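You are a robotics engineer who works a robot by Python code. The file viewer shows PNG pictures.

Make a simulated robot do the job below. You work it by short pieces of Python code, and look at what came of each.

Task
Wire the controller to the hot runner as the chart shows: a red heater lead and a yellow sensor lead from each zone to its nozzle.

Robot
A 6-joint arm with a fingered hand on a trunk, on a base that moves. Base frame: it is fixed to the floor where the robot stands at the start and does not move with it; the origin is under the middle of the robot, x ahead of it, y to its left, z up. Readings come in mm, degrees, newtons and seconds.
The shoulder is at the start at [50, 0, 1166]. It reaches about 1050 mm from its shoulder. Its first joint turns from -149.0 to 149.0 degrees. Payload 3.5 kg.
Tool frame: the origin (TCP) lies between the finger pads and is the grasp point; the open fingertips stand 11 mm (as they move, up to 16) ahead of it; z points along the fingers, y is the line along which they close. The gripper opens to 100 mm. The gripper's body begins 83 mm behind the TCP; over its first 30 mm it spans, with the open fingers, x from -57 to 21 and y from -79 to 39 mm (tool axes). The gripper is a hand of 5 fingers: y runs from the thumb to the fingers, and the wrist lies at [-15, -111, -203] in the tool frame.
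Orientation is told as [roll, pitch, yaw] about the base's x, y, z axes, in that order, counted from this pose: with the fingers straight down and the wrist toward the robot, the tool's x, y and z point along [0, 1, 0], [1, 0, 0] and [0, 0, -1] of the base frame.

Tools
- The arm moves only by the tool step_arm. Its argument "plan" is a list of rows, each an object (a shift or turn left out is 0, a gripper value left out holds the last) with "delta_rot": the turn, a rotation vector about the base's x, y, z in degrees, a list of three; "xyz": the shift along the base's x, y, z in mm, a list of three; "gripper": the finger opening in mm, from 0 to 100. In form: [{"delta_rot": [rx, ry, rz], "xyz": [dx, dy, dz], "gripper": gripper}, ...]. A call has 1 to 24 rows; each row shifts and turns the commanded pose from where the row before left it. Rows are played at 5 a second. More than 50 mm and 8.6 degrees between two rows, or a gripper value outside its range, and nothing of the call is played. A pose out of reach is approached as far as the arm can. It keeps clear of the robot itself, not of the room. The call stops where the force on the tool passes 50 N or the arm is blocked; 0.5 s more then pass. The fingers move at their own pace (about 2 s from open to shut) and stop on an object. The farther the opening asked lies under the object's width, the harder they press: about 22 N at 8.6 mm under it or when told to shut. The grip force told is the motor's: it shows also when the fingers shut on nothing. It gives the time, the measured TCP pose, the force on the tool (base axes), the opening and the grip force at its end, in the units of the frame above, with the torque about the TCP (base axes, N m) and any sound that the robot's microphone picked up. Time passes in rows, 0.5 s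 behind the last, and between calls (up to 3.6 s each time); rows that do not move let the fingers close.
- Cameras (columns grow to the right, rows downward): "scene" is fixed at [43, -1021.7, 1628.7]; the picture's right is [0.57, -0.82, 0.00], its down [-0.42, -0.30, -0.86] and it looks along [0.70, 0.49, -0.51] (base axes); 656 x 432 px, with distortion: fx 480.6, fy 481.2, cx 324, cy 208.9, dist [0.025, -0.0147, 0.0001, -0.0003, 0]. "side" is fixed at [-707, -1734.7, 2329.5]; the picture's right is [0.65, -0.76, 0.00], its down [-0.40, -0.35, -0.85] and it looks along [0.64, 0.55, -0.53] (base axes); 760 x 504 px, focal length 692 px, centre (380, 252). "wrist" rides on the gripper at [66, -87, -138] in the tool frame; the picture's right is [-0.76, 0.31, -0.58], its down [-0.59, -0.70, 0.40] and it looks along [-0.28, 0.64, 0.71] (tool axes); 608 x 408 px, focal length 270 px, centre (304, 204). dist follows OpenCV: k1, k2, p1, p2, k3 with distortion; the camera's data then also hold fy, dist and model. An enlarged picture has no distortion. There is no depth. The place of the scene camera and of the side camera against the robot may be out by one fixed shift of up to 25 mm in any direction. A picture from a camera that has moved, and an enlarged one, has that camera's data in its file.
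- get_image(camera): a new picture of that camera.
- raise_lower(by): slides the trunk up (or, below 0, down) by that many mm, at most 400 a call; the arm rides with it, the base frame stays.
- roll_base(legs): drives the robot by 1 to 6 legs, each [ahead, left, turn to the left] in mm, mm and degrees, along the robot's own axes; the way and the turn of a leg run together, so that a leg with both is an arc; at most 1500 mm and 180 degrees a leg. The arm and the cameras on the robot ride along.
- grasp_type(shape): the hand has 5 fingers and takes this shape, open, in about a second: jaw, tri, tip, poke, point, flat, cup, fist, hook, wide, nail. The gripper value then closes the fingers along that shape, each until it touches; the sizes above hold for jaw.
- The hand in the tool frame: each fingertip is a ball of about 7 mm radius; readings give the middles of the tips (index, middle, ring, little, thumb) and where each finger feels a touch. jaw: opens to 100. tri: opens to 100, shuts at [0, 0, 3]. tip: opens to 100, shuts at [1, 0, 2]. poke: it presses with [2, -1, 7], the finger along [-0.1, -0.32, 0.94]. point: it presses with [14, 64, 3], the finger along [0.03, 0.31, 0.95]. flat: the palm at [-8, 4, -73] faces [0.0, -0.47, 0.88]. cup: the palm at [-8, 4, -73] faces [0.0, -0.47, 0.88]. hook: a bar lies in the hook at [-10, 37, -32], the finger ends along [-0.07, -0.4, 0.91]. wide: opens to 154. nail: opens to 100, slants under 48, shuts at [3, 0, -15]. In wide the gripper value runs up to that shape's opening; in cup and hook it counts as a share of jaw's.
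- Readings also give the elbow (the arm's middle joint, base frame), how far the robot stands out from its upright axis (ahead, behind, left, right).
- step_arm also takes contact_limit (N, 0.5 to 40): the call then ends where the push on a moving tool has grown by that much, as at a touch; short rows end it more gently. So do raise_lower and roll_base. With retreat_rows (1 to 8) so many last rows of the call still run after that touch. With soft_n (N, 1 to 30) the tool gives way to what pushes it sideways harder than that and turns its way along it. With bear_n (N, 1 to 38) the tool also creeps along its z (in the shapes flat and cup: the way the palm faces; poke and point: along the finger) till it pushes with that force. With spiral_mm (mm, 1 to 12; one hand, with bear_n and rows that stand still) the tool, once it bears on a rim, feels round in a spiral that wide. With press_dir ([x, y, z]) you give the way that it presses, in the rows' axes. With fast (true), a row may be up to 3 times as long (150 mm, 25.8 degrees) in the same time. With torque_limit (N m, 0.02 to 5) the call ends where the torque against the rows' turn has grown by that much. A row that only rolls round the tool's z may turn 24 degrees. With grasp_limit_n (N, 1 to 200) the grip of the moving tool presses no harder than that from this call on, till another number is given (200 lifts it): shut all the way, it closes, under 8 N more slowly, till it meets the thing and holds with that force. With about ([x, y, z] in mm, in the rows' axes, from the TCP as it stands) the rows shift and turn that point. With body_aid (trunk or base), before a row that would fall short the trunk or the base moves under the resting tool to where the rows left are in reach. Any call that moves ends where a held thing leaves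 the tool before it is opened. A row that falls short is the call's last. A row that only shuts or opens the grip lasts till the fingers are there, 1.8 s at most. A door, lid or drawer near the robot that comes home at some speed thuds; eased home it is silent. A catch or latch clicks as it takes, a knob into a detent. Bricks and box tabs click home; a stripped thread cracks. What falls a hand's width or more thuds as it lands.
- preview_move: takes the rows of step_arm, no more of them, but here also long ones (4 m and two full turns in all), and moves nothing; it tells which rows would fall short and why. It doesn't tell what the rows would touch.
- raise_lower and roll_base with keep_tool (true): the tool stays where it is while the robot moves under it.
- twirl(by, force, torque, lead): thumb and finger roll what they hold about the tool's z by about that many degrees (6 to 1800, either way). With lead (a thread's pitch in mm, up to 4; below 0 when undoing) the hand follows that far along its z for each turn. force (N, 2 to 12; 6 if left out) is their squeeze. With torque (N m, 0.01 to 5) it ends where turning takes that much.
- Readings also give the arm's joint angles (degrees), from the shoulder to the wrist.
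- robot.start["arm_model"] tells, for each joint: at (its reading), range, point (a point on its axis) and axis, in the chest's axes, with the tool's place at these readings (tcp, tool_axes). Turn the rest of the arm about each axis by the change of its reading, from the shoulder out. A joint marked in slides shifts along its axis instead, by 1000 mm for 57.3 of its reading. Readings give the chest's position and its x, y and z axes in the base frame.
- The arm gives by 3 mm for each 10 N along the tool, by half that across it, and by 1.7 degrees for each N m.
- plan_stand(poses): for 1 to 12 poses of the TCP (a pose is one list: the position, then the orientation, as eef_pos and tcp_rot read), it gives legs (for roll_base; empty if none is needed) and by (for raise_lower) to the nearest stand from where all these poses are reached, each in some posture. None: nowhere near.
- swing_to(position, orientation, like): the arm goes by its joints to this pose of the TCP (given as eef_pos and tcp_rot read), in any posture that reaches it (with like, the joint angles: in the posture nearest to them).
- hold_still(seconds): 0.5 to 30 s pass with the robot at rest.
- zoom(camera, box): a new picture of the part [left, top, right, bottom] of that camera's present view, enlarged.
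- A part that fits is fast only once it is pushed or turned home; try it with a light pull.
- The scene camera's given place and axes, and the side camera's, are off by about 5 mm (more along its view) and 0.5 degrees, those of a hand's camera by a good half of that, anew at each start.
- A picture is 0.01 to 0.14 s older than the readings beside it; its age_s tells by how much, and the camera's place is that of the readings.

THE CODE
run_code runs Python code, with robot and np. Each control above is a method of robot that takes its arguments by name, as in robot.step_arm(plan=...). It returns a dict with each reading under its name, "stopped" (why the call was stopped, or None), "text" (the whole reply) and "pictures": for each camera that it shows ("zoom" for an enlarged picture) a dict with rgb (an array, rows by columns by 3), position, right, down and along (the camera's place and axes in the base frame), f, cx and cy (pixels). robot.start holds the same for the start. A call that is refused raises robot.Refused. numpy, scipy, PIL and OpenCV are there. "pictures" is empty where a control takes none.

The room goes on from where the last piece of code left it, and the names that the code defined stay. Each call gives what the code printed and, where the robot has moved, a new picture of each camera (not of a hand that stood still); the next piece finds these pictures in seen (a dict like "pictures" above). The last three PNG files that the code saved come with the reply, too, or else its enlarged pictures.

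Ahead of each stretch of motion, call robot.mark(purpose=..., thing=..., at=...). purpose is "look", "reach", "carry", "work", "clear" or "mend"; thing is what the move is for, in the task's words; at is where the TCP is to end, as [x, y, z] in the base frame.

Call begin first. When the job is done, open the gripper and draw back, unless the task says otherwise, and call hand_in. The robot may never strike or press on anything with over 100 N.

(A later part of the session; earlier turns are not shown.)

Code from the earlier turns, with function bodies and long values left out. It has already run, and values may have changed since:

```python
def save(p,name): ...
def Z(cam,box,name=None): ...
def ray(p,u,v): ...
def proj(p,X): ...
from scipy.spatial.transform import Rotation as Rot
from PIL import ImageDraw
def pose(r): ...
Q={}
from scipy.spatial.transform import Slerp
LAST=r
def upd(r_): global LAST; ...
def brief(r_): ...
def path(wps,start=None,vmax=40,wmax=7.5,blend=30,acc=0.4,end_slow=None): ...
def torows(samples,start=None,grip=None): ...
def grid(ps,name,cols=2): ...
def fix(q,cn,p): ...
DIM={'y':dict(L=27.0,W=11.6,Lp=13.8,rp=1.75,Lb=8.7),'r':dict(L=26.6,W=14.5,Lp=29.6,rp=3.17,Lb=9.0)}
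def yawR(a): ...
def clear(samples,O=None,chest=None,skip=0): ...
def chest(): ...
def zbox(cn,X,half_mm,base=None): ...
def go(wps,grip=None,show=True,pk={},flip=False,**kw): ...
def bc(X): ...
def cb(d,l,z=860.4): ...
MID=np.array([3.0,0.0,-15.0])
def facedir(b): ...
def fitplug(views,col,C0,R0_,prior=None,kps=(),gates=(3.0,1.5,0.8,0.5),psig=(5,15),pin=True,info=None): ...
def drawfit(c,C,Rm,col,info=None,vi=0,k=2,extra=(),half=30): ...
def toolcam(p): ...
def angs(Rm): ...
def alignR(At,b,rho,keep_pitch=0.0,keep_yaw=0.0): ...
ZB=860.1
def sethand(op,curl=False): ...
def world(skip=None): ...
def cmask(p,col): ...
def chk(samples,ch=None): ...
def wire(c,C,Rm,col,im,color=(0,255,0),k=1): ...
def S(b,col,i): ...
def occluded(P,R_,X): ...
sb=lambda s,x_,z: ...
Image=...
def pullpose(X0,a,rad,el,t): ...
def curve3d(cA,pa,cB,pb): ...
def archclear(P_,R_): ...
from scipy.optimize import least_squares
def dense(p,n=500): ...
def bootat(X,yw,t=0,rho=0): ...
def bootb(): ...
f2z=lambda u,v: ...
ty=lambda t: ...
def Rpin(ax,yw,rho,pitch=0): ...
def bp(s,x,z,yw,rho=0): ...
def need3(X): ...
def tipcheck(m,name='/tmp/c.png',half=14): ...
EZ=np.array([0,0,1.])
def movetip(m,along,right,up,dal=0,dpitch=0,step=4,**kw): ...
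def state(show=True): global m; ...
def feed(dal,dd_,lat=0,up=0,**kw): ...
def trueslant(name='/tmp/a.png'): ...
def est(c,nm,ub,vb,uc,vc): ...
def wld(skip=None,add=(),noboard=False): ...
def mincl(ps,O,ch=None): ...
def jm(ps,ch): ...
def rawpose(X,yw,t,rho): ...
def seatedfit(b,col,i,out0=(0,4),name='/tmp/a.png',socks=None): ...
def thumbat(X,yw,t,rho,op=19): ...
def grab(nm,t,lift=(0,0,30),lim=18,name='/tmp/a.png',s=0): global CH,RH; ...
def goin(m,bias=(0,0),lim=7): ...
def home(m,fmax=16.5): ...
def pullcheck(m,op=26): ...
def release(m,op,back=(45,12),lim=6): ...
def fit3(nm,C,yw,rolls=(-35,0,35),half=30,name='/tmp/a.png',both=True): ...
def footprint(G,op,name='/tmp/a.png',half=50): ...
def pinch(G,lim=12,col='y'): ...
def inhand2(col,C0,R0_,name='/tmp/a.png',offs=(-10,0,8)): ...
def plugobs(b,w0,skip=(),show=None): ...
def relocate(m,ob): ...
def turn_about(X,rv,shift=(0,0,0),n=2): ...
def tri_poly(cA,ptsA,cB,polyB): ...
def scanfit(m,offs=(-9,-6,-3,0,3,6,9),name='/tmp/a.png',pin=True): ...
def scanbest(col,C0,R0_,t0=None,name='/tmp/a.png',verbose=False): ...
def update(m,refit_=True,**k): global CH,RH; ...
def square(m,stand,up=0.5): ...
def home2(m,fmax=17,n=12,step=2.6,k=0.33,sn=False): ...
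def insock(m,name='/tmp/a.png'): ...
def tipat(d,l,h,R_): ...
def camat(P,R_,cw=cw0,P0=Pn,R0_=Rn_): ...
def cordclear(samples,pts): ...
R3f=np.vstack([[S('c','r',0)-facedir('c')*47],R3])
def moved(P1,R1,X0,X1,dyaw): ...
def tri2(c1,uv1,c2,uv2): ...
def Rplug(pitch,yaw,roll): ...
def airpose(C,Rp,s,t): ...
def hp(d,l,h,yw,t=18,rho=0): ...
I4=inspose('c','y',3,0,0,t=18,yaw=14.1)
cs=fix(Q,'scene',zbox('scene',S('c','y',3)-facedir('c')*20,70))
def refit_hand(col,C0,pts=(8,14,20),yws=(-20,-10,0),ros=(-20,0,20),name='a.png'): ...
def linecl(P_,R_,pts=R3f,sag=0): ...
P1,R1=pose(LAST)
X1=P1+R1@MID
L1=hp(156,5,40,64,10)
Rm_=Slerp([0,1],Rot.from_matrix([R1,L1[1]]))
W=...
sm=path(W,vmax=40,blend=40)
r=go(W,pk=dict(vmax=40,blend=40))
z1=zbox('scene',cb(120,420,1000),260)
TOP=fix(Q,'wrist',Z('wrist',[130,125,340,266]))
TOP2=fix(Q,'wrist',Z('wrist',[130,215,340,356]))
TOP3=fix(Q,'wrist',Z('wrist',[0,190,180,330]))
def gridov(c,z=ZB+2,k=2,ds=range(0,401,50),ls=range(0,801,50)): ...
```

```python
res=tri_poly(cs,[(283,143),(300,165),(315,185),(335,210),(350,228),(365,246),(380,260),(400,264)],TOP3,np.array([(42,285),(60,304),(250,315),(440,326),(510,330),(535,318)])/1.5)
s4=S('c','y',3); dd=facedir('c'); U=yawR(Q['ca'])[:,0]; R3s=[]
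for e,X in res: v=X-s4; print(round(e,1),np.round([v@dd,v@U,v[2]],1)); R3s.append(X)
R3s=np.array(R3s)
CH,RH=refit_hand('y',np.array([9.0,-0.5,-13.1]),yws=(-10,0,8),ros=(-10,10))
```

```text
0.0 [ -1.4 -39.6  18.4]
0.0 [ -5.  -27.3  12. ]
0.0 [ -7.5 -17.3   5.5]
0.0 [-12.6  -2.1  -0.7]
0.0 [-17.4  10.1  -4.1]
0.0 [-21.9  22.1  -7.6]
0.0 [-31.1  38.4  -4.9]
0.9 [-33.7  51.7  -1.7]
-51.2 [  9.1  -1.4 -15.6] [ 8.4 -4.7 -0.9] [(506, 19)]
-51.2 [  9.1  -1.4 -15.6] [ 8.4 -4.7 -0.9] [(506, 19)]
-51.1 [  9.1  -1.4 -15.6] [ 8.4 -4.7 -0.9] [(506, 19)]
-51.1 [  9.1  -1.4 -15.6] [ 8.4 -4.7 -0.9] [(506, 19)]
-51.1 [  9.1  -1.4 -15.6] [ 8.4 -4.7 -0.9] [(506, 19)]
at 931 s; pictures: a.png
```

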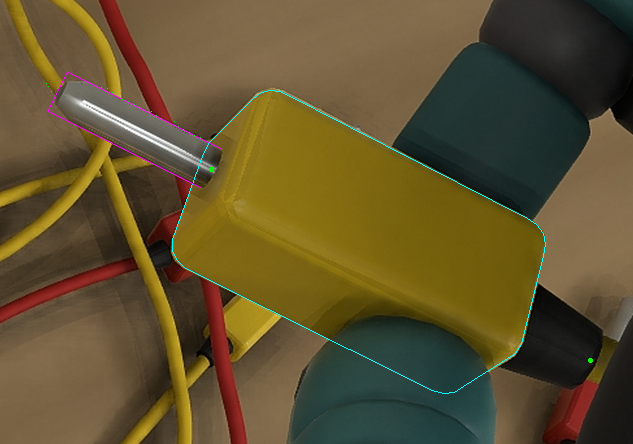

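```python
oA=np.array([360.3,198.3])-proj(cs,s4); oB=np.array([303,271.5])/1.5-proj(TOP3,s4); print(oA,oB)
print(np.array([350.5,113.7])-proj(cs,S('c','y',2)),np.array([259,207.5])/1.5-proj(TOP3,S('c','y',2)))
im=np.asarray(cs['rgb']).astype(float); m_=cmask(cs,'r')
ptsA=np.array([(283,143),(300,165),(315,185),(335,210),(350,228),(365,246),(380,260),(400,264)],float)
res=tri_poly(cs,ptsA-oA,TOP3,np.array([(42,285),(60,304),(250,315),(440,326),(510,330),(535,318)])/1.5-oB)
R3s=[]
for e,X in res: v=X-s4; print(round(e,1),np.round([v@dd,v@U,v[2]],1)); R3s.append(X)
R3s=np.array(R3s)
im=Image.fromarray(np.asarray(cs['rgb'])).crop((250,110,470,290)).resize((1100,900),Image.LANCZOS); dr=ImageDraw.Draw(im)
for u,v in ptsA: x,y=(u-250)*5,(v-110)*5; dr.ellipse([x-3,y-3,x+3,y+3],fill=(0,255,0))
x,y=(360.3-250)*5,(198.3-110)*5; dr.ellipse([x-3,y-3,x+3,y+3],fill=(0,255,0)); im.save('a.png')
```

```text
[4.2 0.8] [-0.7 -4.1]
[4.4 1.1] [-0.8 -4.4]
0.0 [  6.  -49.3  12.3]
0.0 [ -7.4 -27.6  13.6]
0.0 [-10.1 -17.3   7.2]
0.0 [-15.7  -1.7   1.5]
0.0 [-20.6  10.6  -1.8]
0.0 [-25.4  22.8  -5. ]
0.0 [-34.7  39.2  -2.3]
1.1 [-36.4  51.6   0.1]
at 931 s; pictures: a.png
```

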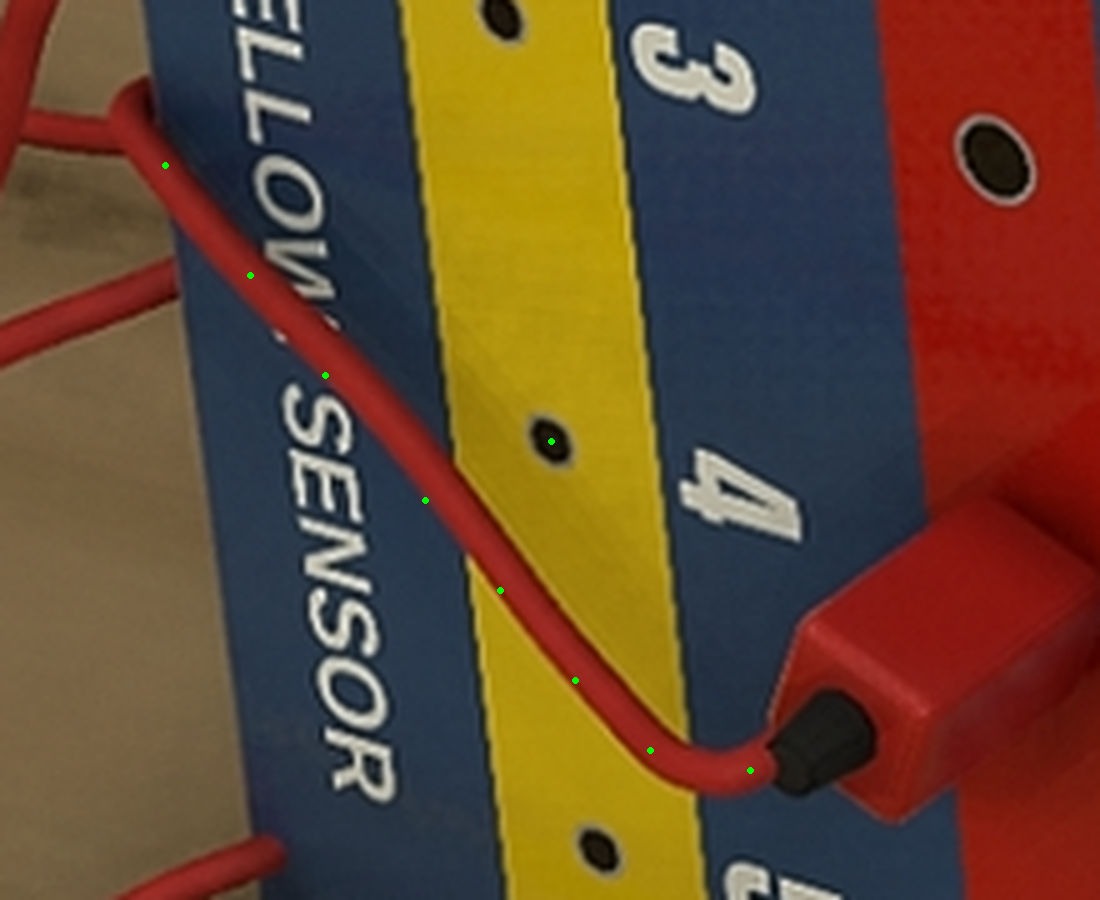

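```python
ptsA=np.array([(165,160),(250,250),(340,350),(440,470),(510,570),(580,660),(650,735),(720,772)])/5+[250,110]
res=tri_poly(cs,ptsA-oA,TOP3,np.array([(42,285),(60,304),(250,315),(440,326),(510,330),(535,318)])/1.5-oB)
R3s=[]
for e,X in res: v=X-s4; print(round(e,1),np.round([v@dd,v@U,v[2]],1)); R3s.append(X)
R3s=np.array(R3s)
def tippose(b,col,i,rho,off,yaw=0,pitch=0,sock=None):
    """held plug's tip at socket+off (along,right,up); plug yawed (left +) and pitched (up +) about the tip"""
    dd=facedir(b); U=yawR(Q[b+'a'])[:,0]; d=DIM[col]; Ri=alignR(RH[:,0],b,rho)
    Ri=yawR(yaw)@Rot.from_rotvec(U*np.radians(pitch)).as_matrix()@Ri
    X=(S(b,col,i) if sock is None else sock)+dd*off[0]+U*off[1]+EZ*off[2]
    return X-Ri@(CH+RH[:,0]*(d['L']/2+d['Lp'])),Ri
sethand(13); ch=np.array(LAST['chest position'])
for rho in (-10,0,10,20):
  for off,yw_,pt in [((-30,0,-10),0,0),((-2,0,-9),0,0),((-2,0,-9),12,0),((-2,0,0),12,0),((14,0,0),0,0)]:
    p=tippose('c','y',3,rho,off,yw_,pt); print(rho,off,yw_,mincl([p],world('Rr4'),ch),cordclear([p],R3s),cordclear([p],R3f),jm([p],ch))
```

```text
0.0 [ -4.8 -38.7  21.3]
0.0 [-13.3 -21.4  21. ]
0.0 [-21.1  -4.6  19.4]
0.0 [-27.6  11.8  15. ]
0.0 [-28.5  19.5   7.2]
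0.0 [-31.8  29.5   2.6]
0.0 [-38.1  42.6   2.2]
0.1 [-37.2  49.4  -0.1]
-10 (-30, 0, -10) 0 (33.3, 'cr3b', 4) (26.4, 0, 3) (-8.6, 0, 11) 25
-10 (-2, 0, -9) 0 (17.6, 'cr3', 4) (0.5, 0, 3) (-11.9, 0, 12) 18
-10 (-2, 0, -9) 12 (10.2, 'cr3', 3) (-6.0, 0, 3) (-15.9, 0, 12) 24
-10 (-2, 0, 0) 12 (13.9, 'cr3', 3) (-4.8, 0, 3) (-13.3, 0, 12) 24
-10 (14, 0, 0) 0 (11.1, 'c', 2) (-1.5, 0, 3) (-9.1, 0, 13) 14
0 (-30, 0, -10) 0 (28.0, 'c', 16) (24.1, 0, 4) (-11.7, 0, 11) 23
0 (-2, 0, -9) 0 (11.1, 'cr3', 4) (0.2, 0, 3) (-16.1, 0, 12) 16
0 (-2, 0, -9) 12 (3.2, 'cr3', 4) (-6.1, 0, 3) (-11.4, 0, 12) 20
0 (-2, 0, 0) 12 (9.0, 'cr3', 3) (-6.3, 0, 3) (-10.9, 0, 12) 21
0 (14, 0, 0) 0 (11.1, 'c', 2) (-0.9, 0, 3) (-5.9, 0, 13) 12
10 (-30, 0, -10) 0 (4.2, 'c', 16) (21.2, 0, 4) (-9.7, 0, 2) 21
10 (-2, 0, -9) 0 (1.1, 'c', 16) (-1.7, 0, 3) (-12.0, 0, 12) 13
10 (-2, 0, -9) 12 (-3.4, 'cr3', 4) (-5.4, 0, 3) (-11.5, 0, 12) 16
10 (-2, 0, 0) 12 (3.6, 'cr3', 3) (-5.5, 0, 3) (-14.6, 0, 12) 16
10 (14, 0, 0) 0 (1.1, 'c', 16) (-1.2, 0, 5) (-9.7, 0, 13) 9
20 (-30, 0, -10) 0 (-5.1, 'c', 16) (20.0, 0, 4) (-12.7, 0, 2) 17
20 (-2, 0, -9) 0 (-26.4, 'c', 16) (-7.2, 0, 4) (-9.9, 0, 12) 10
20 (-2, 0, -9) 12 (-23.1, 'c', 16) (-3.2, 0, 4) (-12.1, 0, 12) 10
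20 (-2, 0, 0) 12 (-19.0, 'c', 16) (-7.1, 0, 3) (-14.2, 0, 12) 10
20 (14, 0, 0) 0 (-19.0, 'c', 16) (-2.4, 0, 6) (-11.7, 0, 13) 6
at 931 s; pictures: none, as the robot has not moved
```

```python
def onplane(c,uv,X0,n):
    o,d=ray(c,*uv); return o+d*((X0-o)@n)/(d@n)
def loc(X): v=X-s4; return np.round([v@dd,v@U,v[2]],1)
EA=onplane(cs,np.array([135,115])/5+[250,110]-oA,s4-dd*2.5,dd); EB=onplane(TOP3,np.array([50,297])/1.5-oB,s4-dd*2.5,dd); print(loc(EA),loc(EB))
Bd,e=tri2(cs,np.array([720,772])/5+[250,110]-oA,TOP3,np.array([515,329])/1.5-oB); print(loc(Bd),e)
n_=np.cross(Bd-EA,EZ)
for uv in ptsA: print(loc(onplane(cs,uv-oA,EA,n_)))
for uv in [(150,310),(250,315),(340,320),(440,326)]: print(loc(onplane(TOP3,np.array(uv)/1.5-oB,EA,n_)))
```

```text
[ -2.5 -44.   23.4] [ -2.5 -45.6  29.1]
[-36.1  46.6  -2.3] 3.0249794855224716
[ -4.2 -39.3  20.8]
[ -9.5 -25.1  18. ]
[-14.9 -10.5  14.4]
[-20.8   5.4   9.5]
[-24.8  16.    4.2]
[-28.8  26.8   0.1]
[-32.9  37.8  -2.2]
[-37.2  49.4  -0. ]
[ -7.6 -30.3  16.9]
[-14.5 -11.7  11.3]
[-21.2   6.3   5.5]
[-29.2  27.9  -1.9]
at 931 s; pictures: none, as the robot has not moved
```

```python
R3s=np.array([s4+dd*a+U*b+EZ*c for a,b,c in [(-2.5,-44,24),(-19,0,9),(-30,30,-1),(-37,48,-1)]])
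Gs=tippose('c','y',3,-2,(-34,0,-5))
W=[hp(12,412,280,42,12),hp(22,385,205,34,11),hp(35,320,140,24,10),hp(70,268,88,18,9),Gs]
sm=path(W,vmax=30,blend=30,end_slow=0.25); print(len(sm),chk(sm),clear(sm,world('Rr4')),[cordclear([p],R3f)[0] for p in sm[-8:]])
assert not chk(sm)
r=go(W,pk=dict(vmax=30,blend=30,end_slow=0.25))
z1=zbox('scene',cb(110,330,900),190); save(z1,'s.png')
```

```text
16 [] {'c': (33.7, 15, 16), 'cr3b': (34.9, 15, 4)} [89.1, 77.2, 59.0, 39.1, 21.5, 2.0, -9.3, -7.8]
stopped: None | t: 935.0 | eef_pos: [766.3, -161.4, 913.4] | tcp_rot: [8.4, -1.8, -89.2] | force: [-0.5, 0.0, -0.9] | moment: [0.03, 0.0, 0.0] | grip_width: 5.9 | grasp_force: 13.8 | fingertips: [[4.4, 9.3, -15.3], [-7.7, -15.8, -48.4], [-23.1, -19.0, -55.8], [-31.9, -17.1, -63.6], [3.0, -12.3, -15.7]] | touch: [[3.7, 5.9, -15.1], None, None, None, [2.8, -7.3, -14.5]] | joint angles: [14.2, 81.5, 0.0, 13.8, -38.6, -67.3, 88.5] | joints allow a turn about the tool's z of: [50.0, -170.0]
at 935 s; pictures: scene, wrist, side, s.png
```

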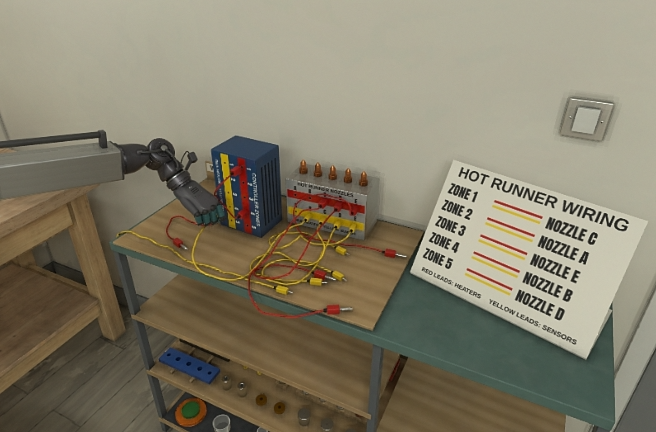

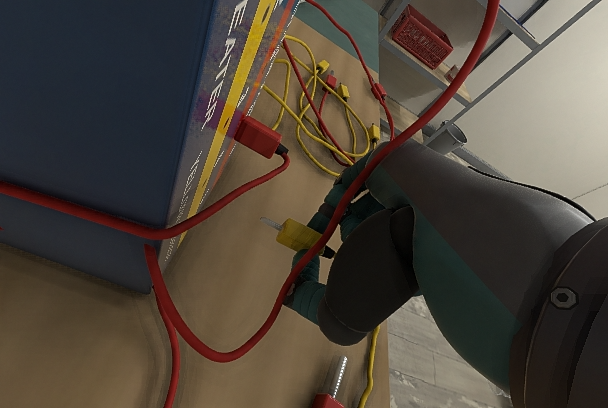

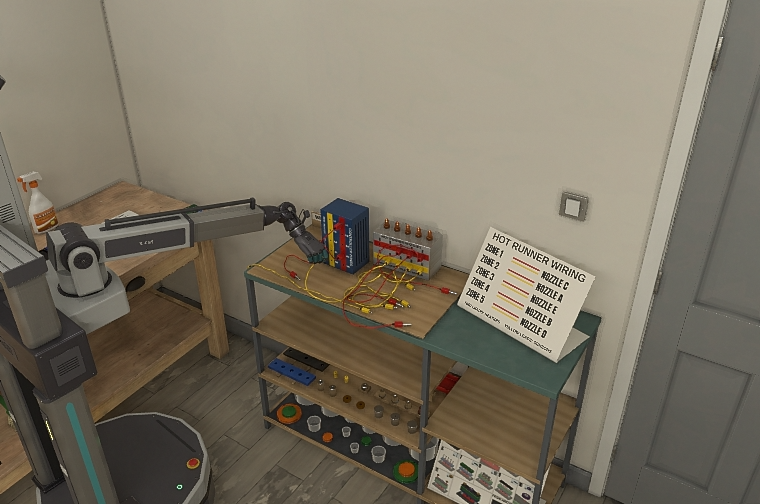

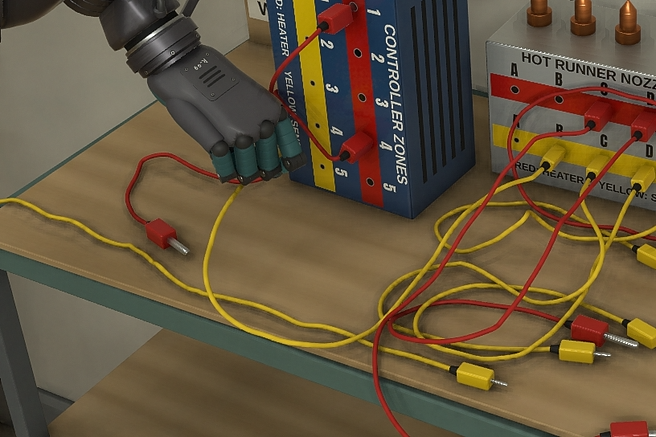

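```python
w0=robot.get_image(camera='wrist')['pictures']['wrist']; c0=fix(Q,'wrist',w0)
za=fix(Q,'wrist',Z('wrist',[150,110,300,211])); zb=fix(Q,'wrist',Z('wrist',[170,20,320,121]))
out=[]
for c in (za,zb):
    im=Image.fromarray(np.asarray(c['rgb'])); dr=ImageDraw.Draw(im)
    for col in 'yr':
        for j in range(5):
            u,v=proj(c,S('c',col,j)); dr.ellipse([u-2,v-2,u+2,v+2],outline=(0,255,0)); dr.text((u+6,v),f'{col}{j+1}',fill=(0,255,0))
    out.append(np.array(im))
grid(out,'a.png')
```

```text
at 935 s; pictures: a.png
```

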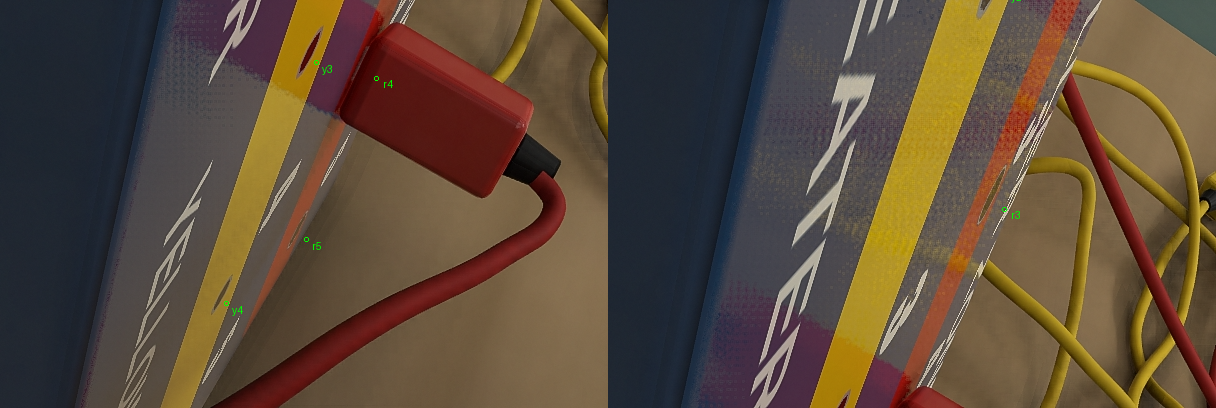

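```python
KS=[('y',3),('y',2),('y',1),('r',4),('r',2)]; ZC={}; out=[]
for k in KS:
    u,v=proj(c0,S('c',*k)); u=int(np.clip(u-1.5,51,557)); v=int(np.clip(v-1.5,34,374)); c=fix(Q,'wrist',Z('wrist',[u-51,v-34,u+51,v+34])); ZC[k]=c
    uu,vv=proj(c,S('c',*k)); x0,y0=int(uu)-60,max(int(vv)-70,0); im=Image.fromarray(np.asarray(c['rgb'])).crop((x0,y0,x0+100,y0+120)).resize((300,360),Image.LANCZOS); dr=ImageDraw.Draw(im); dr.text((3,3),f'{k} {x0},{y0}',fill=(0,255,0)); out.append(np.array(im)); c['o']=(x0,y0)
grid(out,'a.png',cols=5)
```

```text
at 935 s; pictures: a.png
```

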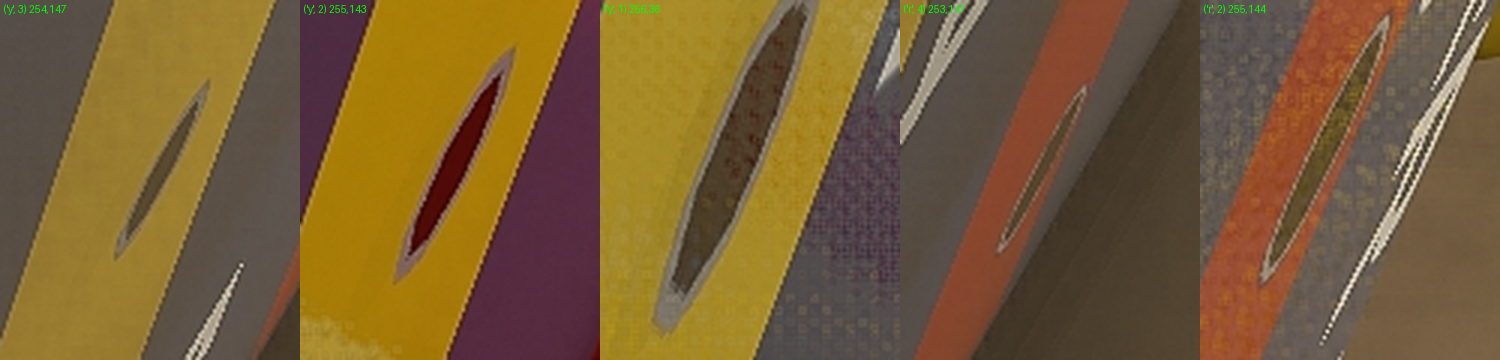

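```python
pick={('y',3):(162,170),('y',2):(155,165),('y',1):(139.5,149),('r',4):(142,170),('r',2):(125,150)}
ob={k:(ZC[k],S('c',*k),np.array(ZC[k]['o'])+np.array(v)/3,None) for k,v in pick.items()}
m=dict(b='c',col='y',i=3,C=CH,Rm=RH,sock=s4,w0=w0)
update(m,t0=8.4,name='a.png')
relocate(m,ob)
ob2=plugobs('c',w0,skip=[('r',0)],show='b.png')
```

```text
in hand [  9.2  -1.2 -15.4] [ 8.7 -4.   0.3] [(456, 24)] cost 11.4 tips yaw -3.7 scores [0, -10, -22, -36, -43, -39, -26, -8, -43]
tip-socket along,right,up [-34.96, 0.32, -4.73] axis right,up [ 0.7 -0.5]
shift [0.56, -1.07, -0.07, -0.02, -0.11, 0.49] res [-0.8, -0.6, -0.6, -0.6, -0.4, -0.3, 1.1, 0.6, 1.5, 1.3] tip-socket along,right,up [-36.42, -0.72, -4.74]
('r', 3) off along,right,up [2.57, -0.35, 1.15] roll 24 [(579, 0)] 12.8
at 935 s; pictures: a.png, b.png
```

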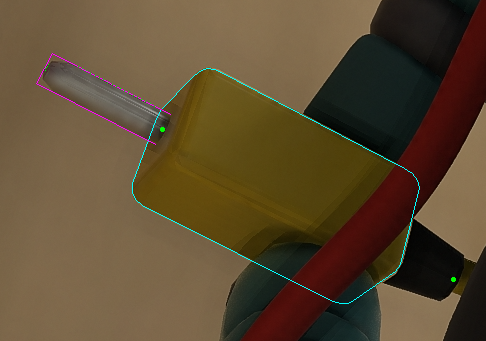

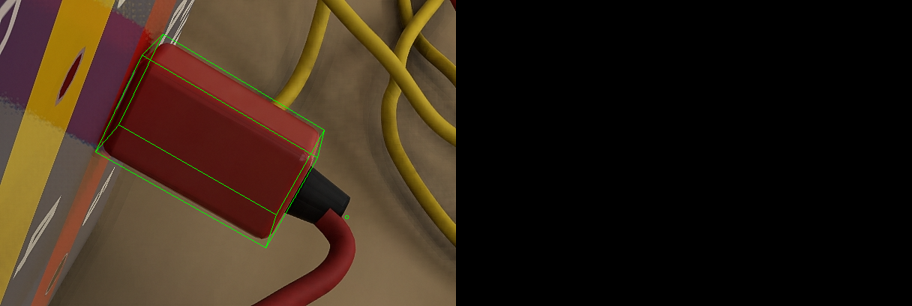

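```python
def reloc2(m,ob,rs=(0.15,0.15,2.0),ts=(5,5,3)):
    b=m['b']; X0=S(b,m['col'],m['i']); dd=facedir(b); U=yawR(Q[b+'a'])[:,0]
    def f(x):
        Rr=Rot.from_rotvec(np.radians(x[3:])).as_matrix()
        return np.concatenate([(proj(c,X0+x[:3]+Rr@(X-X0))-uv)/(0.15*c['f']/np.linalg.norm(X-c['position'])) for c,X,uv,_ in ob.values()]+[x[:3]/ts,x[3:]/rs])
    s=least_squares(f,np.zeros(6),loss='soft_l1'); sd=np.sqrt(np.diag(np.linalg.inv(s.jac.T@s.jac)))
    m['sock']=X0+s.x[:3]; m['e']=e=m['P']+m['R']@m['tip']-m['sock']; m['dyaw']=s.x[5]
    print('shift',s.x.round(2).tolist(),'sd',sd.round(2).tolist(),'res',s.fun[:-6].round(1).tolist(),'tip-socket along,right,up',np.round([e@dd,e@U,e[2]],2).tolist())
reloc2(m,ob); reloc2(m,ob,rs=(0.5,0.5,2))
cs2=fix(Q,'scene',zbox('scene',s4-dd*15,25)); cd2=fix(Q,'side',zbox('side',s4-dd*15,25)); grid([cs2,cd2],'a.png')
```

```text
shift [1.19, -0.76, 0.15, -0.08, -0.01, 1.32] sd [0.11, 0.23, 0.18, 0.09, 0.07, 0.14] res [0.1, 0.1, -0.0, -0.3, 0.1, -0.1, -0.0, 0.0, -0.1, 0.4] tip-socket along,right,up [-36.07, -0.55, -4.87]
shift [1.18, -0.73, 0.17, -0.11, -0.02, 1.32] sd [0.12, 0.24, 0.18, 0.1, 0.08, 0.14] res [0.0, 0.1, -0.1, -0.1, 0.1, -0.1, 0.0, -0.2, -0.1, 0.2] tip-socket along,right,up [-36.06, -0.51, -4.9]
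at 935 s; pictures: a.png
```

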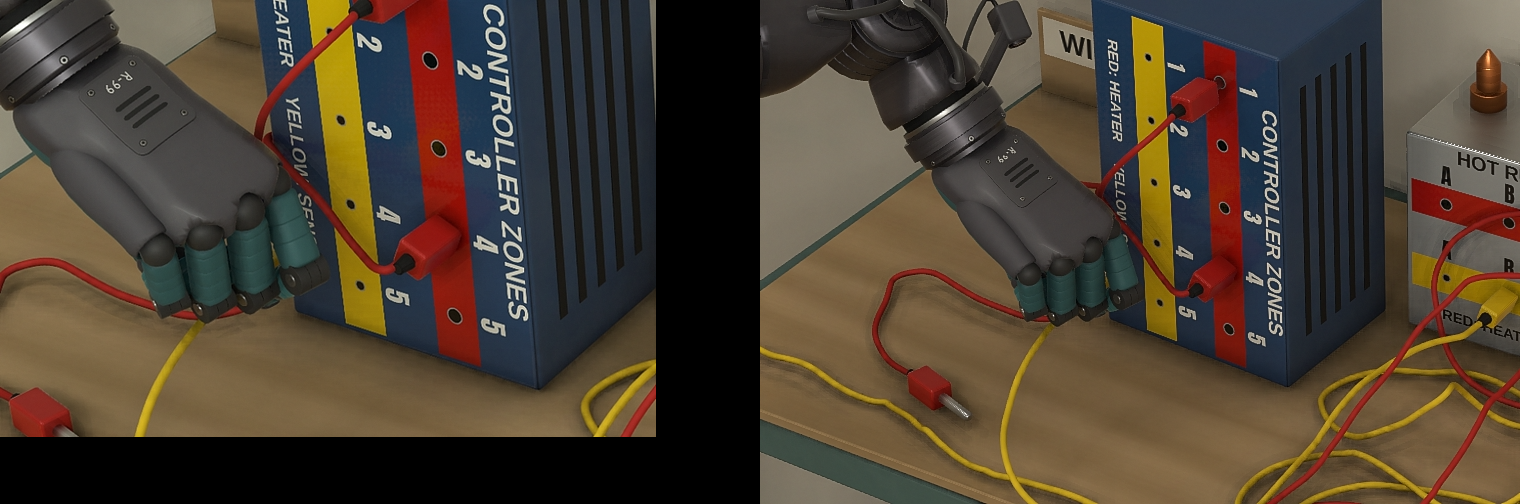

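```python
Q['ca']+=1.3  # yaw of the standing box as the wrist camera sees it
dd=facedir('c'); U=yawR(Q['ca'])[:,0]
def tipto(m,off,up=0.5,yaw=0,vmax=9,**kw):
    dd=facedir(m['b']); U=yawR(Q[m['b']+'a'])[:,0]; tgt=yawR(yaw)@dd+EZ*np.radians(up); ax=np.cross(m['A'],tgt/np.linalg.norm(tgt)); Rn=Rot.from_rotvec(ax).as_matrix()@m['R']
    Pn=m['sock']+dd*off[0]+U*off[1]+EZ*off[2]-Rn@m['tip']
    rows=torows(path([(Pn,Rn)],start=(m['P'],m['R']),vmax=vmax,wmax=3),start=(m['P'],m['R'])); r=upd(robot.step_arm(plan=rows,**kw)); print(r['force'],r['stopped']); return r
robot.mark(purpose='work',thing='yellow sensor plug into controller zone 4',at=[float(x) for x in tippose('c','y',3,-2,(14,0,0))[0]])
r=tipto(m,(-3,0,-5),contact_limit=5)
update(m,refit_=False)
save(Z('wrist',[200,150,380,271]),'a.png'); cs2=fix(Q,'scene',zbox('scene',s4-dd*15,25)); save(cs2,'b.png')
```

```text
[0.4, -0.2, 0.9] None
tip-socket along,right,up [-3.72, -0.89, -6.61] axis right,up [0.1 0.6]
at 937 s; pictures: scene, wrist, side, a.png, b.png
```

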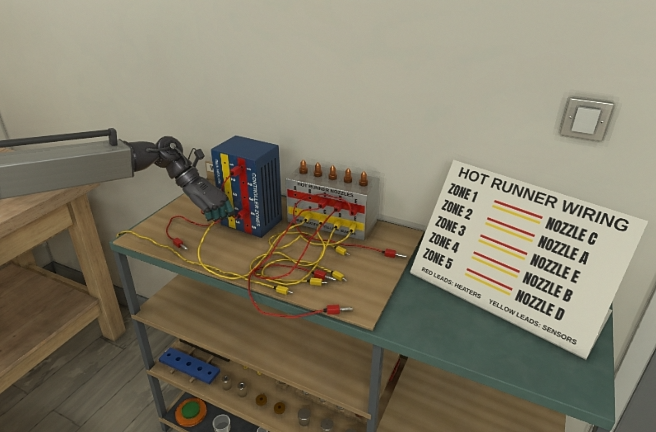

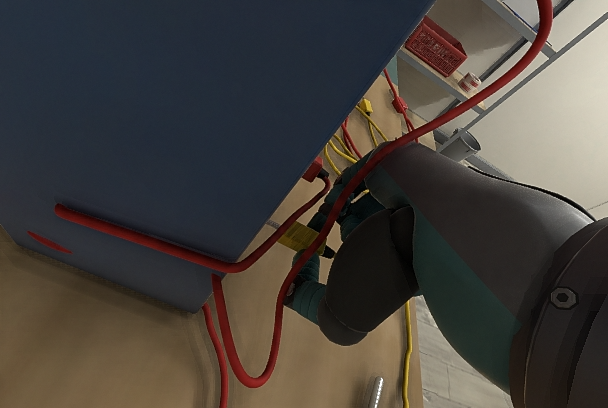

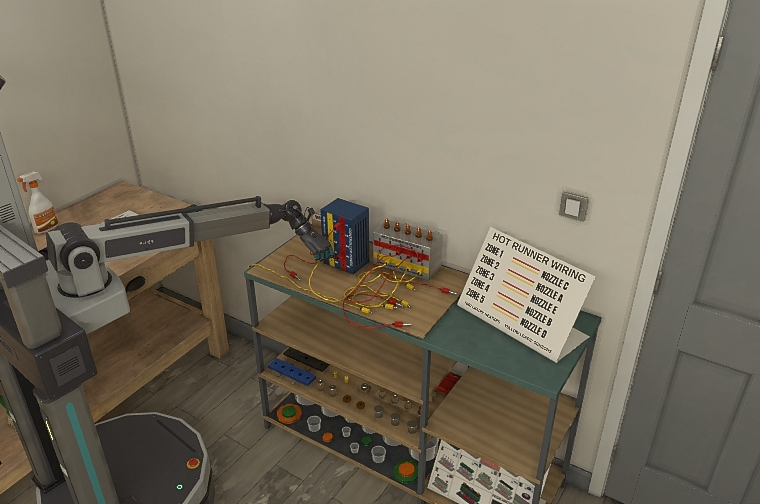

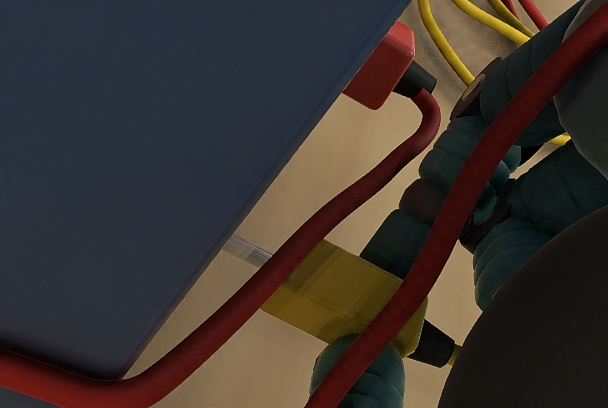

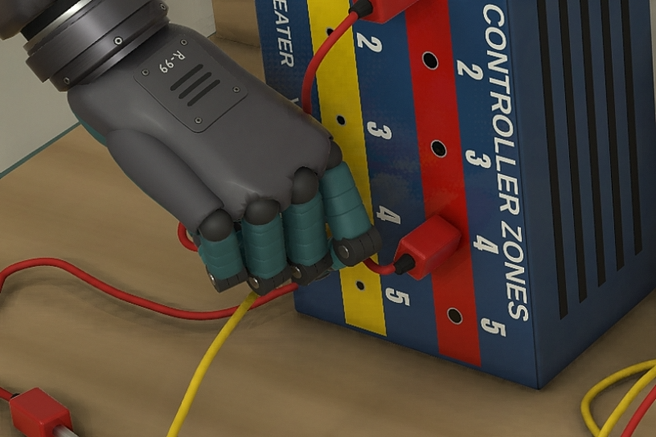

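```python
e=m['e']; d1=dd*(-1.8-e@dd)+U*(-e@U); 
r=upd(robot.step_arm(plan=[{'xyz':[float(x) for x in d1+EZ*1]},{'xyz':[0,0,float(-e[2]-1)]}])); print(r['force'])
update(m,t0=8.5,name='a.png')
save(Z('wrist',[230,180,350,261]),'b.png')
```

```text
[-0.1, -0.8, -0.8]
in hand [  9.2  -1.2 -15.3] [ 8.6 -4.3 -0.1] [(332, 4)] cost 9.3 tips yaw -3.7 scores [-30, -24, -12, 4, 24, 36, 52, 62, -30]
tip-socket along,right,up [-1.44, -1.69, -0.89] axis right,up [-0.1  0.8]
at 938 s; pictures: scene, wrist, side, a.png, b.png
```

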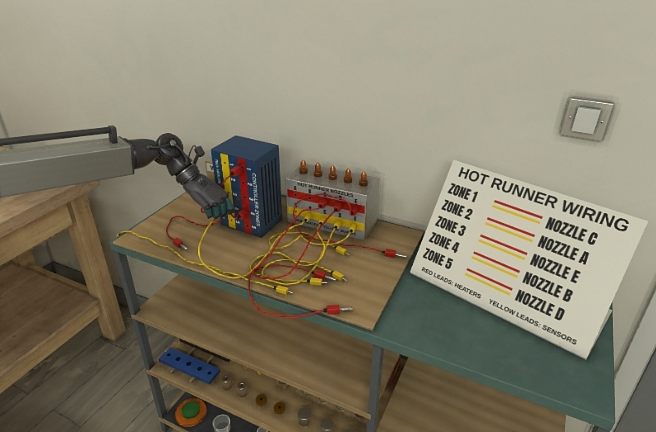

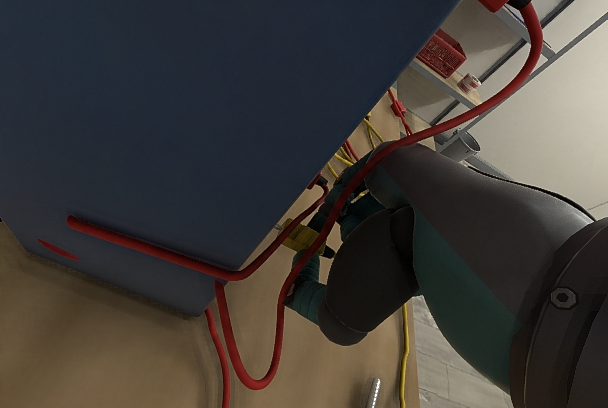

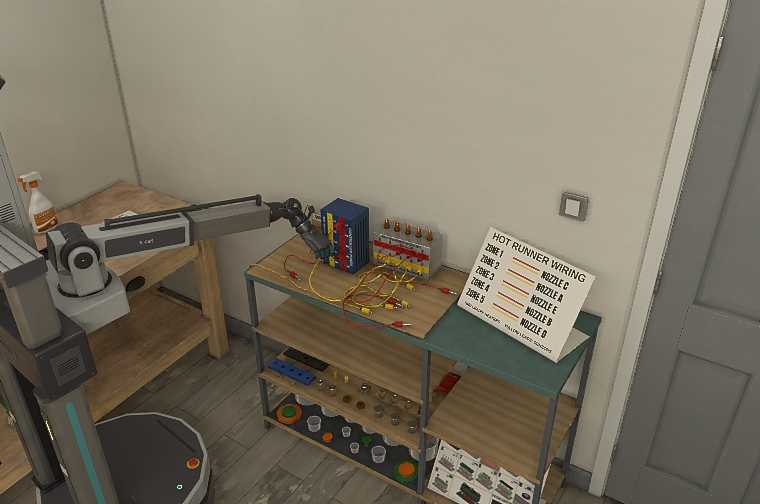

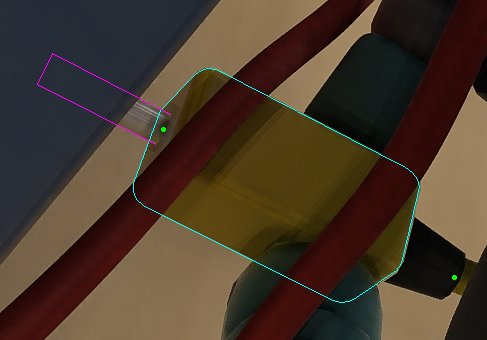

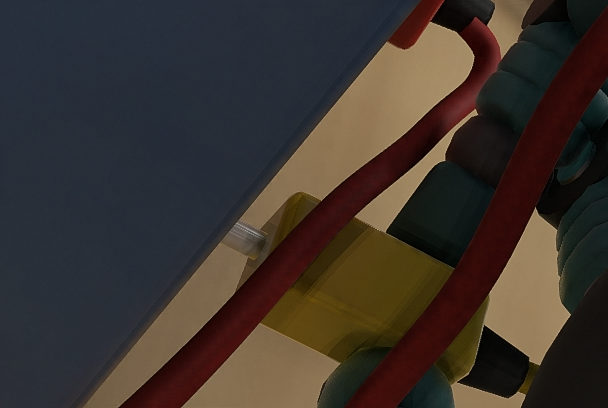

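```python
r,dp=goin(m,lim=6); update(m,refit_=False)
save(Z('wrist',[230,180,350,261]),'b.png')
```

```text
depth 1.3 [-1.6, 0.7, -1.1] None stopped in row 3: the force on the tool changed by as much as was asked; the commanded pose now lies on the row's line, as far along as the tool got
tip-socket along,right,up [3.17, 1.83, 2.31] axis right,up [-0.2  0.8]
at 939 s; pictures: scene, wrist, side, b.png
```

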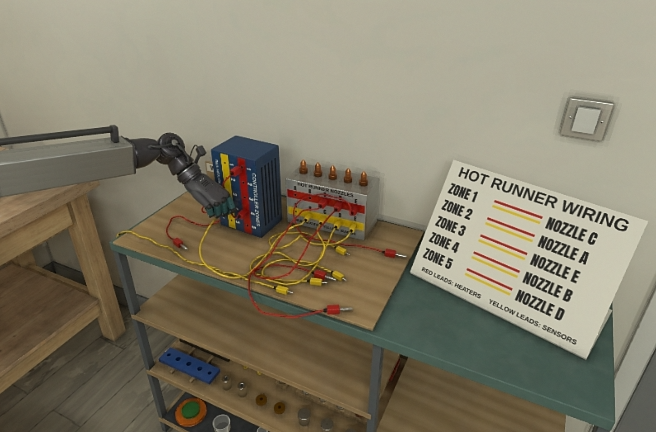

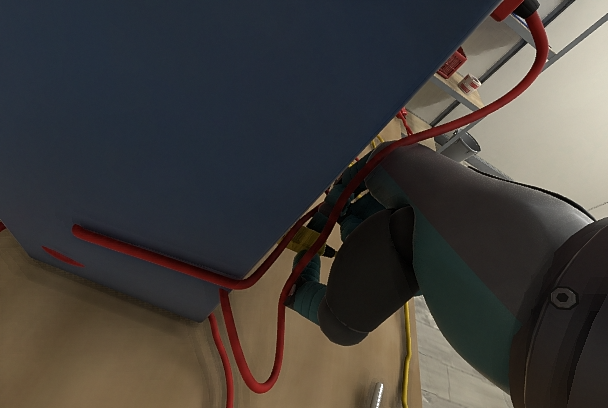

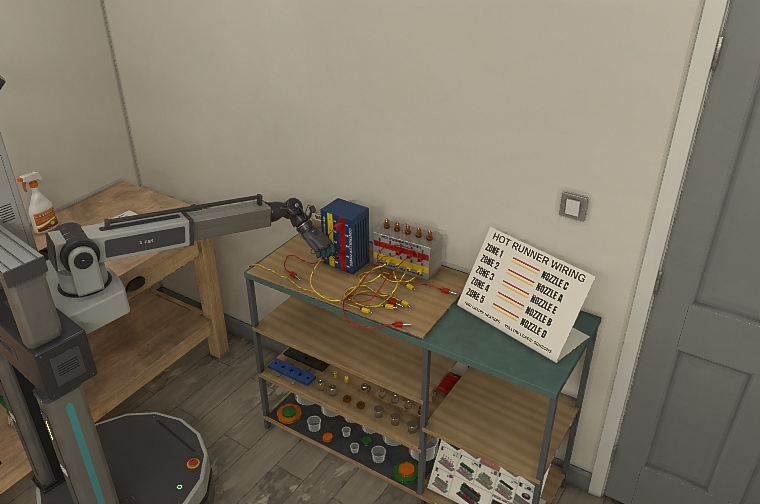

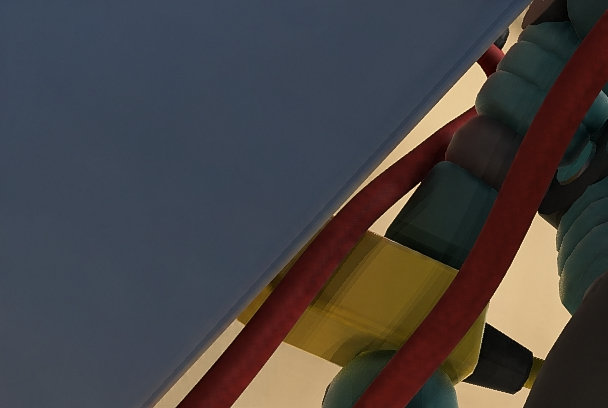

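```python
C_prev,R_prev=m['C'].copy(),m['Rm'].copy()
ca=toolcam(Z('wrist',[250,200,356,271])); inf={}
C_,R_,n=fitplug([ca],'y',C_prev,R_prev,psig=(1.5,6),info=inf,gates=(2,1.5,0.8,0.5),pin=False); print(C_,angs(R_),n,inf['cost'],np.sqrt(np.diag(inf['cov'])).round(2))
tip=m['P']+m['R']@(C_+R_[:,0]*28)-m['sock']; A=m['R']@R_[:,0]; print(np.round([tip@dd,tip@U,tip[2]],2),np.degrees([A@U,A[2]]))
grid([drawfit(ca,C_,R_,'y',inf,k=1.3,half=26),drawfit(ca,C_prev,R_prev,'y',k=1.3,half=26)],'a.png')
r=robot.hold_still(seconds=0.5); print(r['mean force'] if 'mean force' in r else r['force'], r['fingertips'][0], r['fingertips'][4], r['touch'])
```

```text
[  8.9  -1.6 -15.2] [10.2 -6.8 -0.2] [(258, 0)] 3.577813755222913 [0.2 0.3 0.4 1.  1.1 0.8]
[3.  0.2 1.3] [-2.6 -0.9]
[-1.66, 0.57, -0.89] [4.4, 9.3, -15.3] [1.7, -11.7, -15.0] [[3.7, 6.0, -15.4], None, None, None, [3.1, -7.0, -15.5]]
at 940 s; pictures: scene, wrist, side, a.png
```

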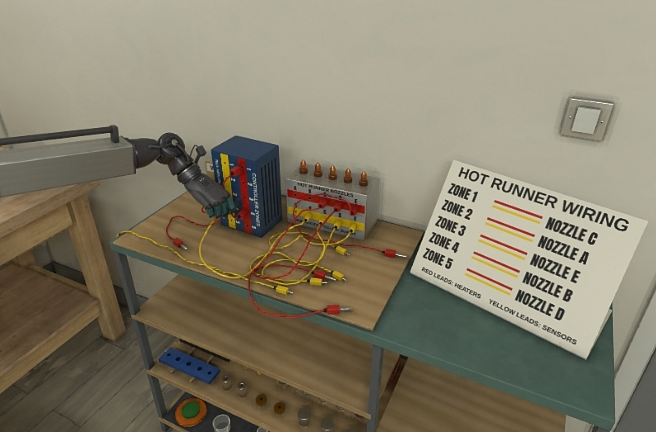

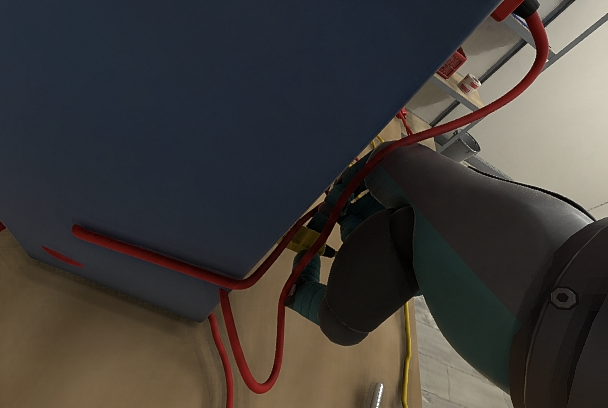

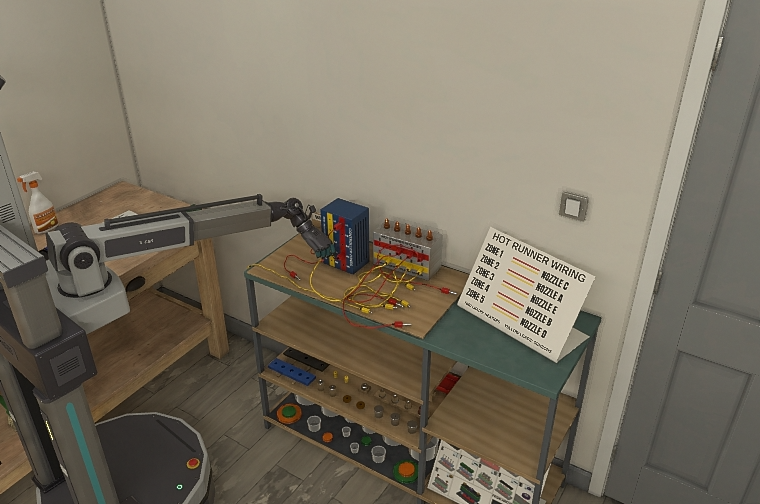

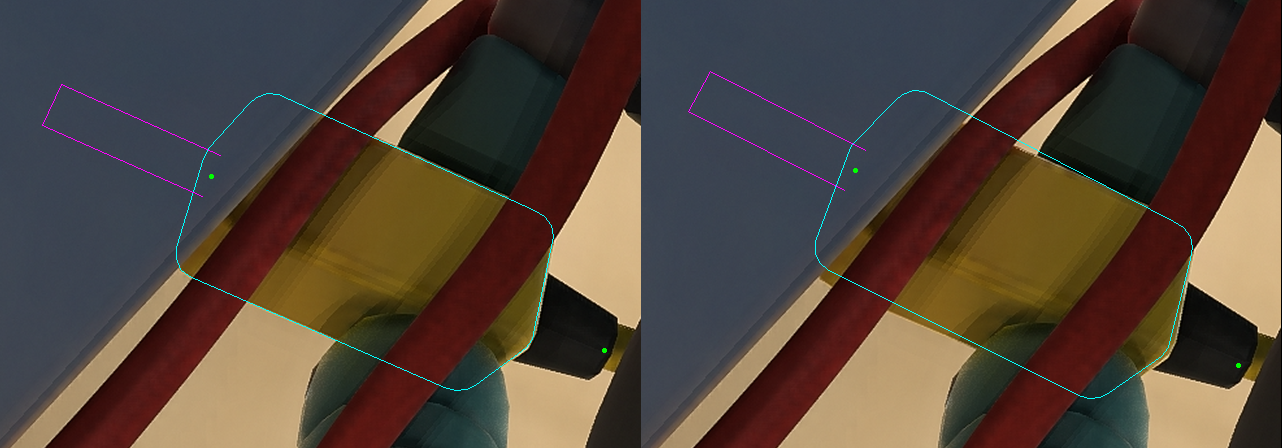

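```python
r=upd(robot.step_arm(plan=[{'xyz':[float(x) for x in -U*1.3-EZ*1.2+dd*2]}])); print(r['force'])
sn=home2(m,fmax=16); print(sn)
update(m,refit_=False); save(Z('wrist',[230,180,350,261]),'b.png')
```

```text
[-1.1, -0.6, -0.3]
depth 6.9 F along,right,up [-5.4, -0.3, -1.4] [0.03, -0.13, -0.03] None
depth 10.1 F along,right,up [-8.5, 0.2, 0.0] [0.02, -0.15, -0.03] None
depth 12.4 F along,right,up [-12.9, -0.2, -0.9] [0.03, -0.26, -0.03] None
depth 11.8 F along,right,up [-15.8, -0.3, -2.1] [0.05, -0.26, -0.09] None
depth 13.0 F along,right,up [-16.6, 0.1, 0.2] [0.03, -0.3, -0.09] None
depth 13.1 F along,right,up [-17.0, 0.2, 0.5] [0.01, -0.35, -0.09] None
depth 13.1 F along,right,up [-16.6, 0.8, 0.2] [0.05, -0.32, -0.06] None
depth 13.1 F along,right,up [-16.3, 0.6, -0.2] [0.03, -0.32, -0.1] None
depth 12.9 F along,right,up [-17.6, -1.0, 0.2] [0.01, -0.33, -0.1] None
False
tip-socket along,right,up [13.48, 1.89, -0.56] axis right,up [0.3 1. ]
at 945 s; pictures: scene, wrist, side, b.png
```

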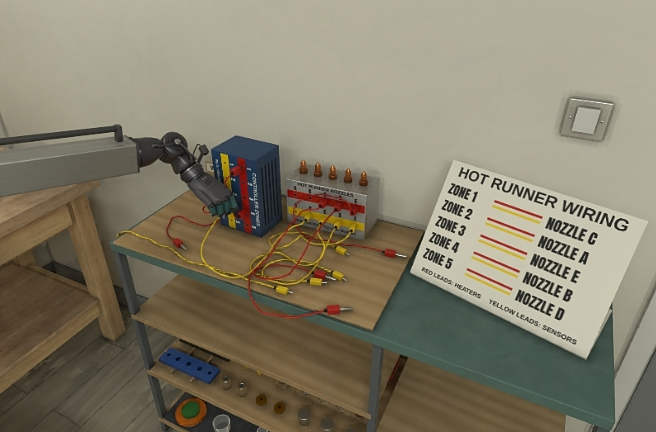

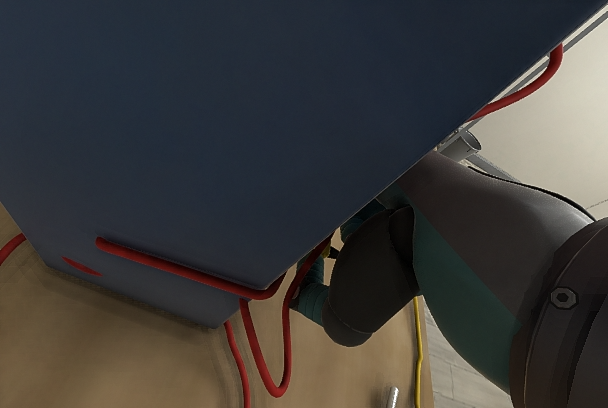

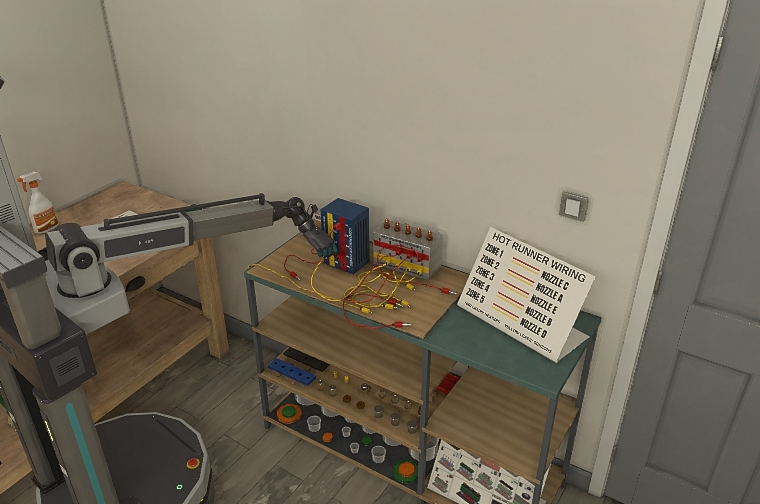

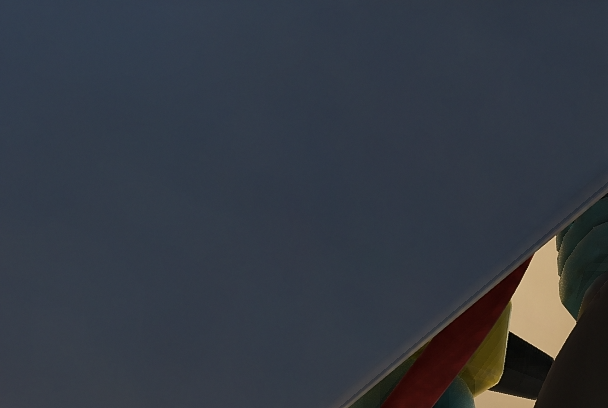

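```python
brief(LAST)
ca=toolcam(Z('wrist',[270,210,372,278]))
im=Image.fromarray(np.asarray(ca['rgb'])); im=Image.fromarray((np.clip((np.asarray(im)/255.)**0.6,0,1)*255).astype(np.uint8)); wire(ca,C_prev,R_prev,'y',im); 
# where a seated plug would be
Cs=m['R'].T@(m['sock']-dd*14-m['P']); Rs=m['R'].T@yawR(Q['ca']+90); im2=Image.fromarray((np.clip((np.asarray(ca['rgb'])/255.)**0.6,0,1)*255).astype(np.uint8)); wire(ca,Cs,Rs,'y',im2); print(Cs)
grid([np.array(im.crop((200,100,500,380)).resize((750,700),Image.LANCZOS)),np.array(im2.crop((200,100,500,380)).resize((750,700),Image.LANCZOS))],'a.png')
cs2=fix(Q,'scene',zbox('scene',s4-dd*15,25)); save(cs2,'b.png')
```

```text
stopped: None | t: 944.9 | eef_pos: [815.2, -160.1, 916.8] | tcp_rot: [9.9, -1.6, -87.9] | force: [-17.6, -1.1, 0.2] | moment: [0.01, -0.33, -0.1] | grip_width: 6.2 | grasp_force: 13.9 | fingertips: [[4.4, 9.3, -15.3], [-7.7, -15.8, -48.4], [-23.1, -19.0, -55.8], [-31.9, -17.1, -63.6], [-0.2, -10.6, -16.5]] | touch: [[2.9, 6.5, -14.3], None, None, None, [0.6, -5.6, -15.6]] | joint angles: [13.4, 82.1, 0.0, 16.2, -38.1, -66.4, 88.3] | joints allow a turn about the tool's z of: [20.0, -140.0]
[  9.7  -3.  -16.3]
at 946 s; pictures: a.png, b.png
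```

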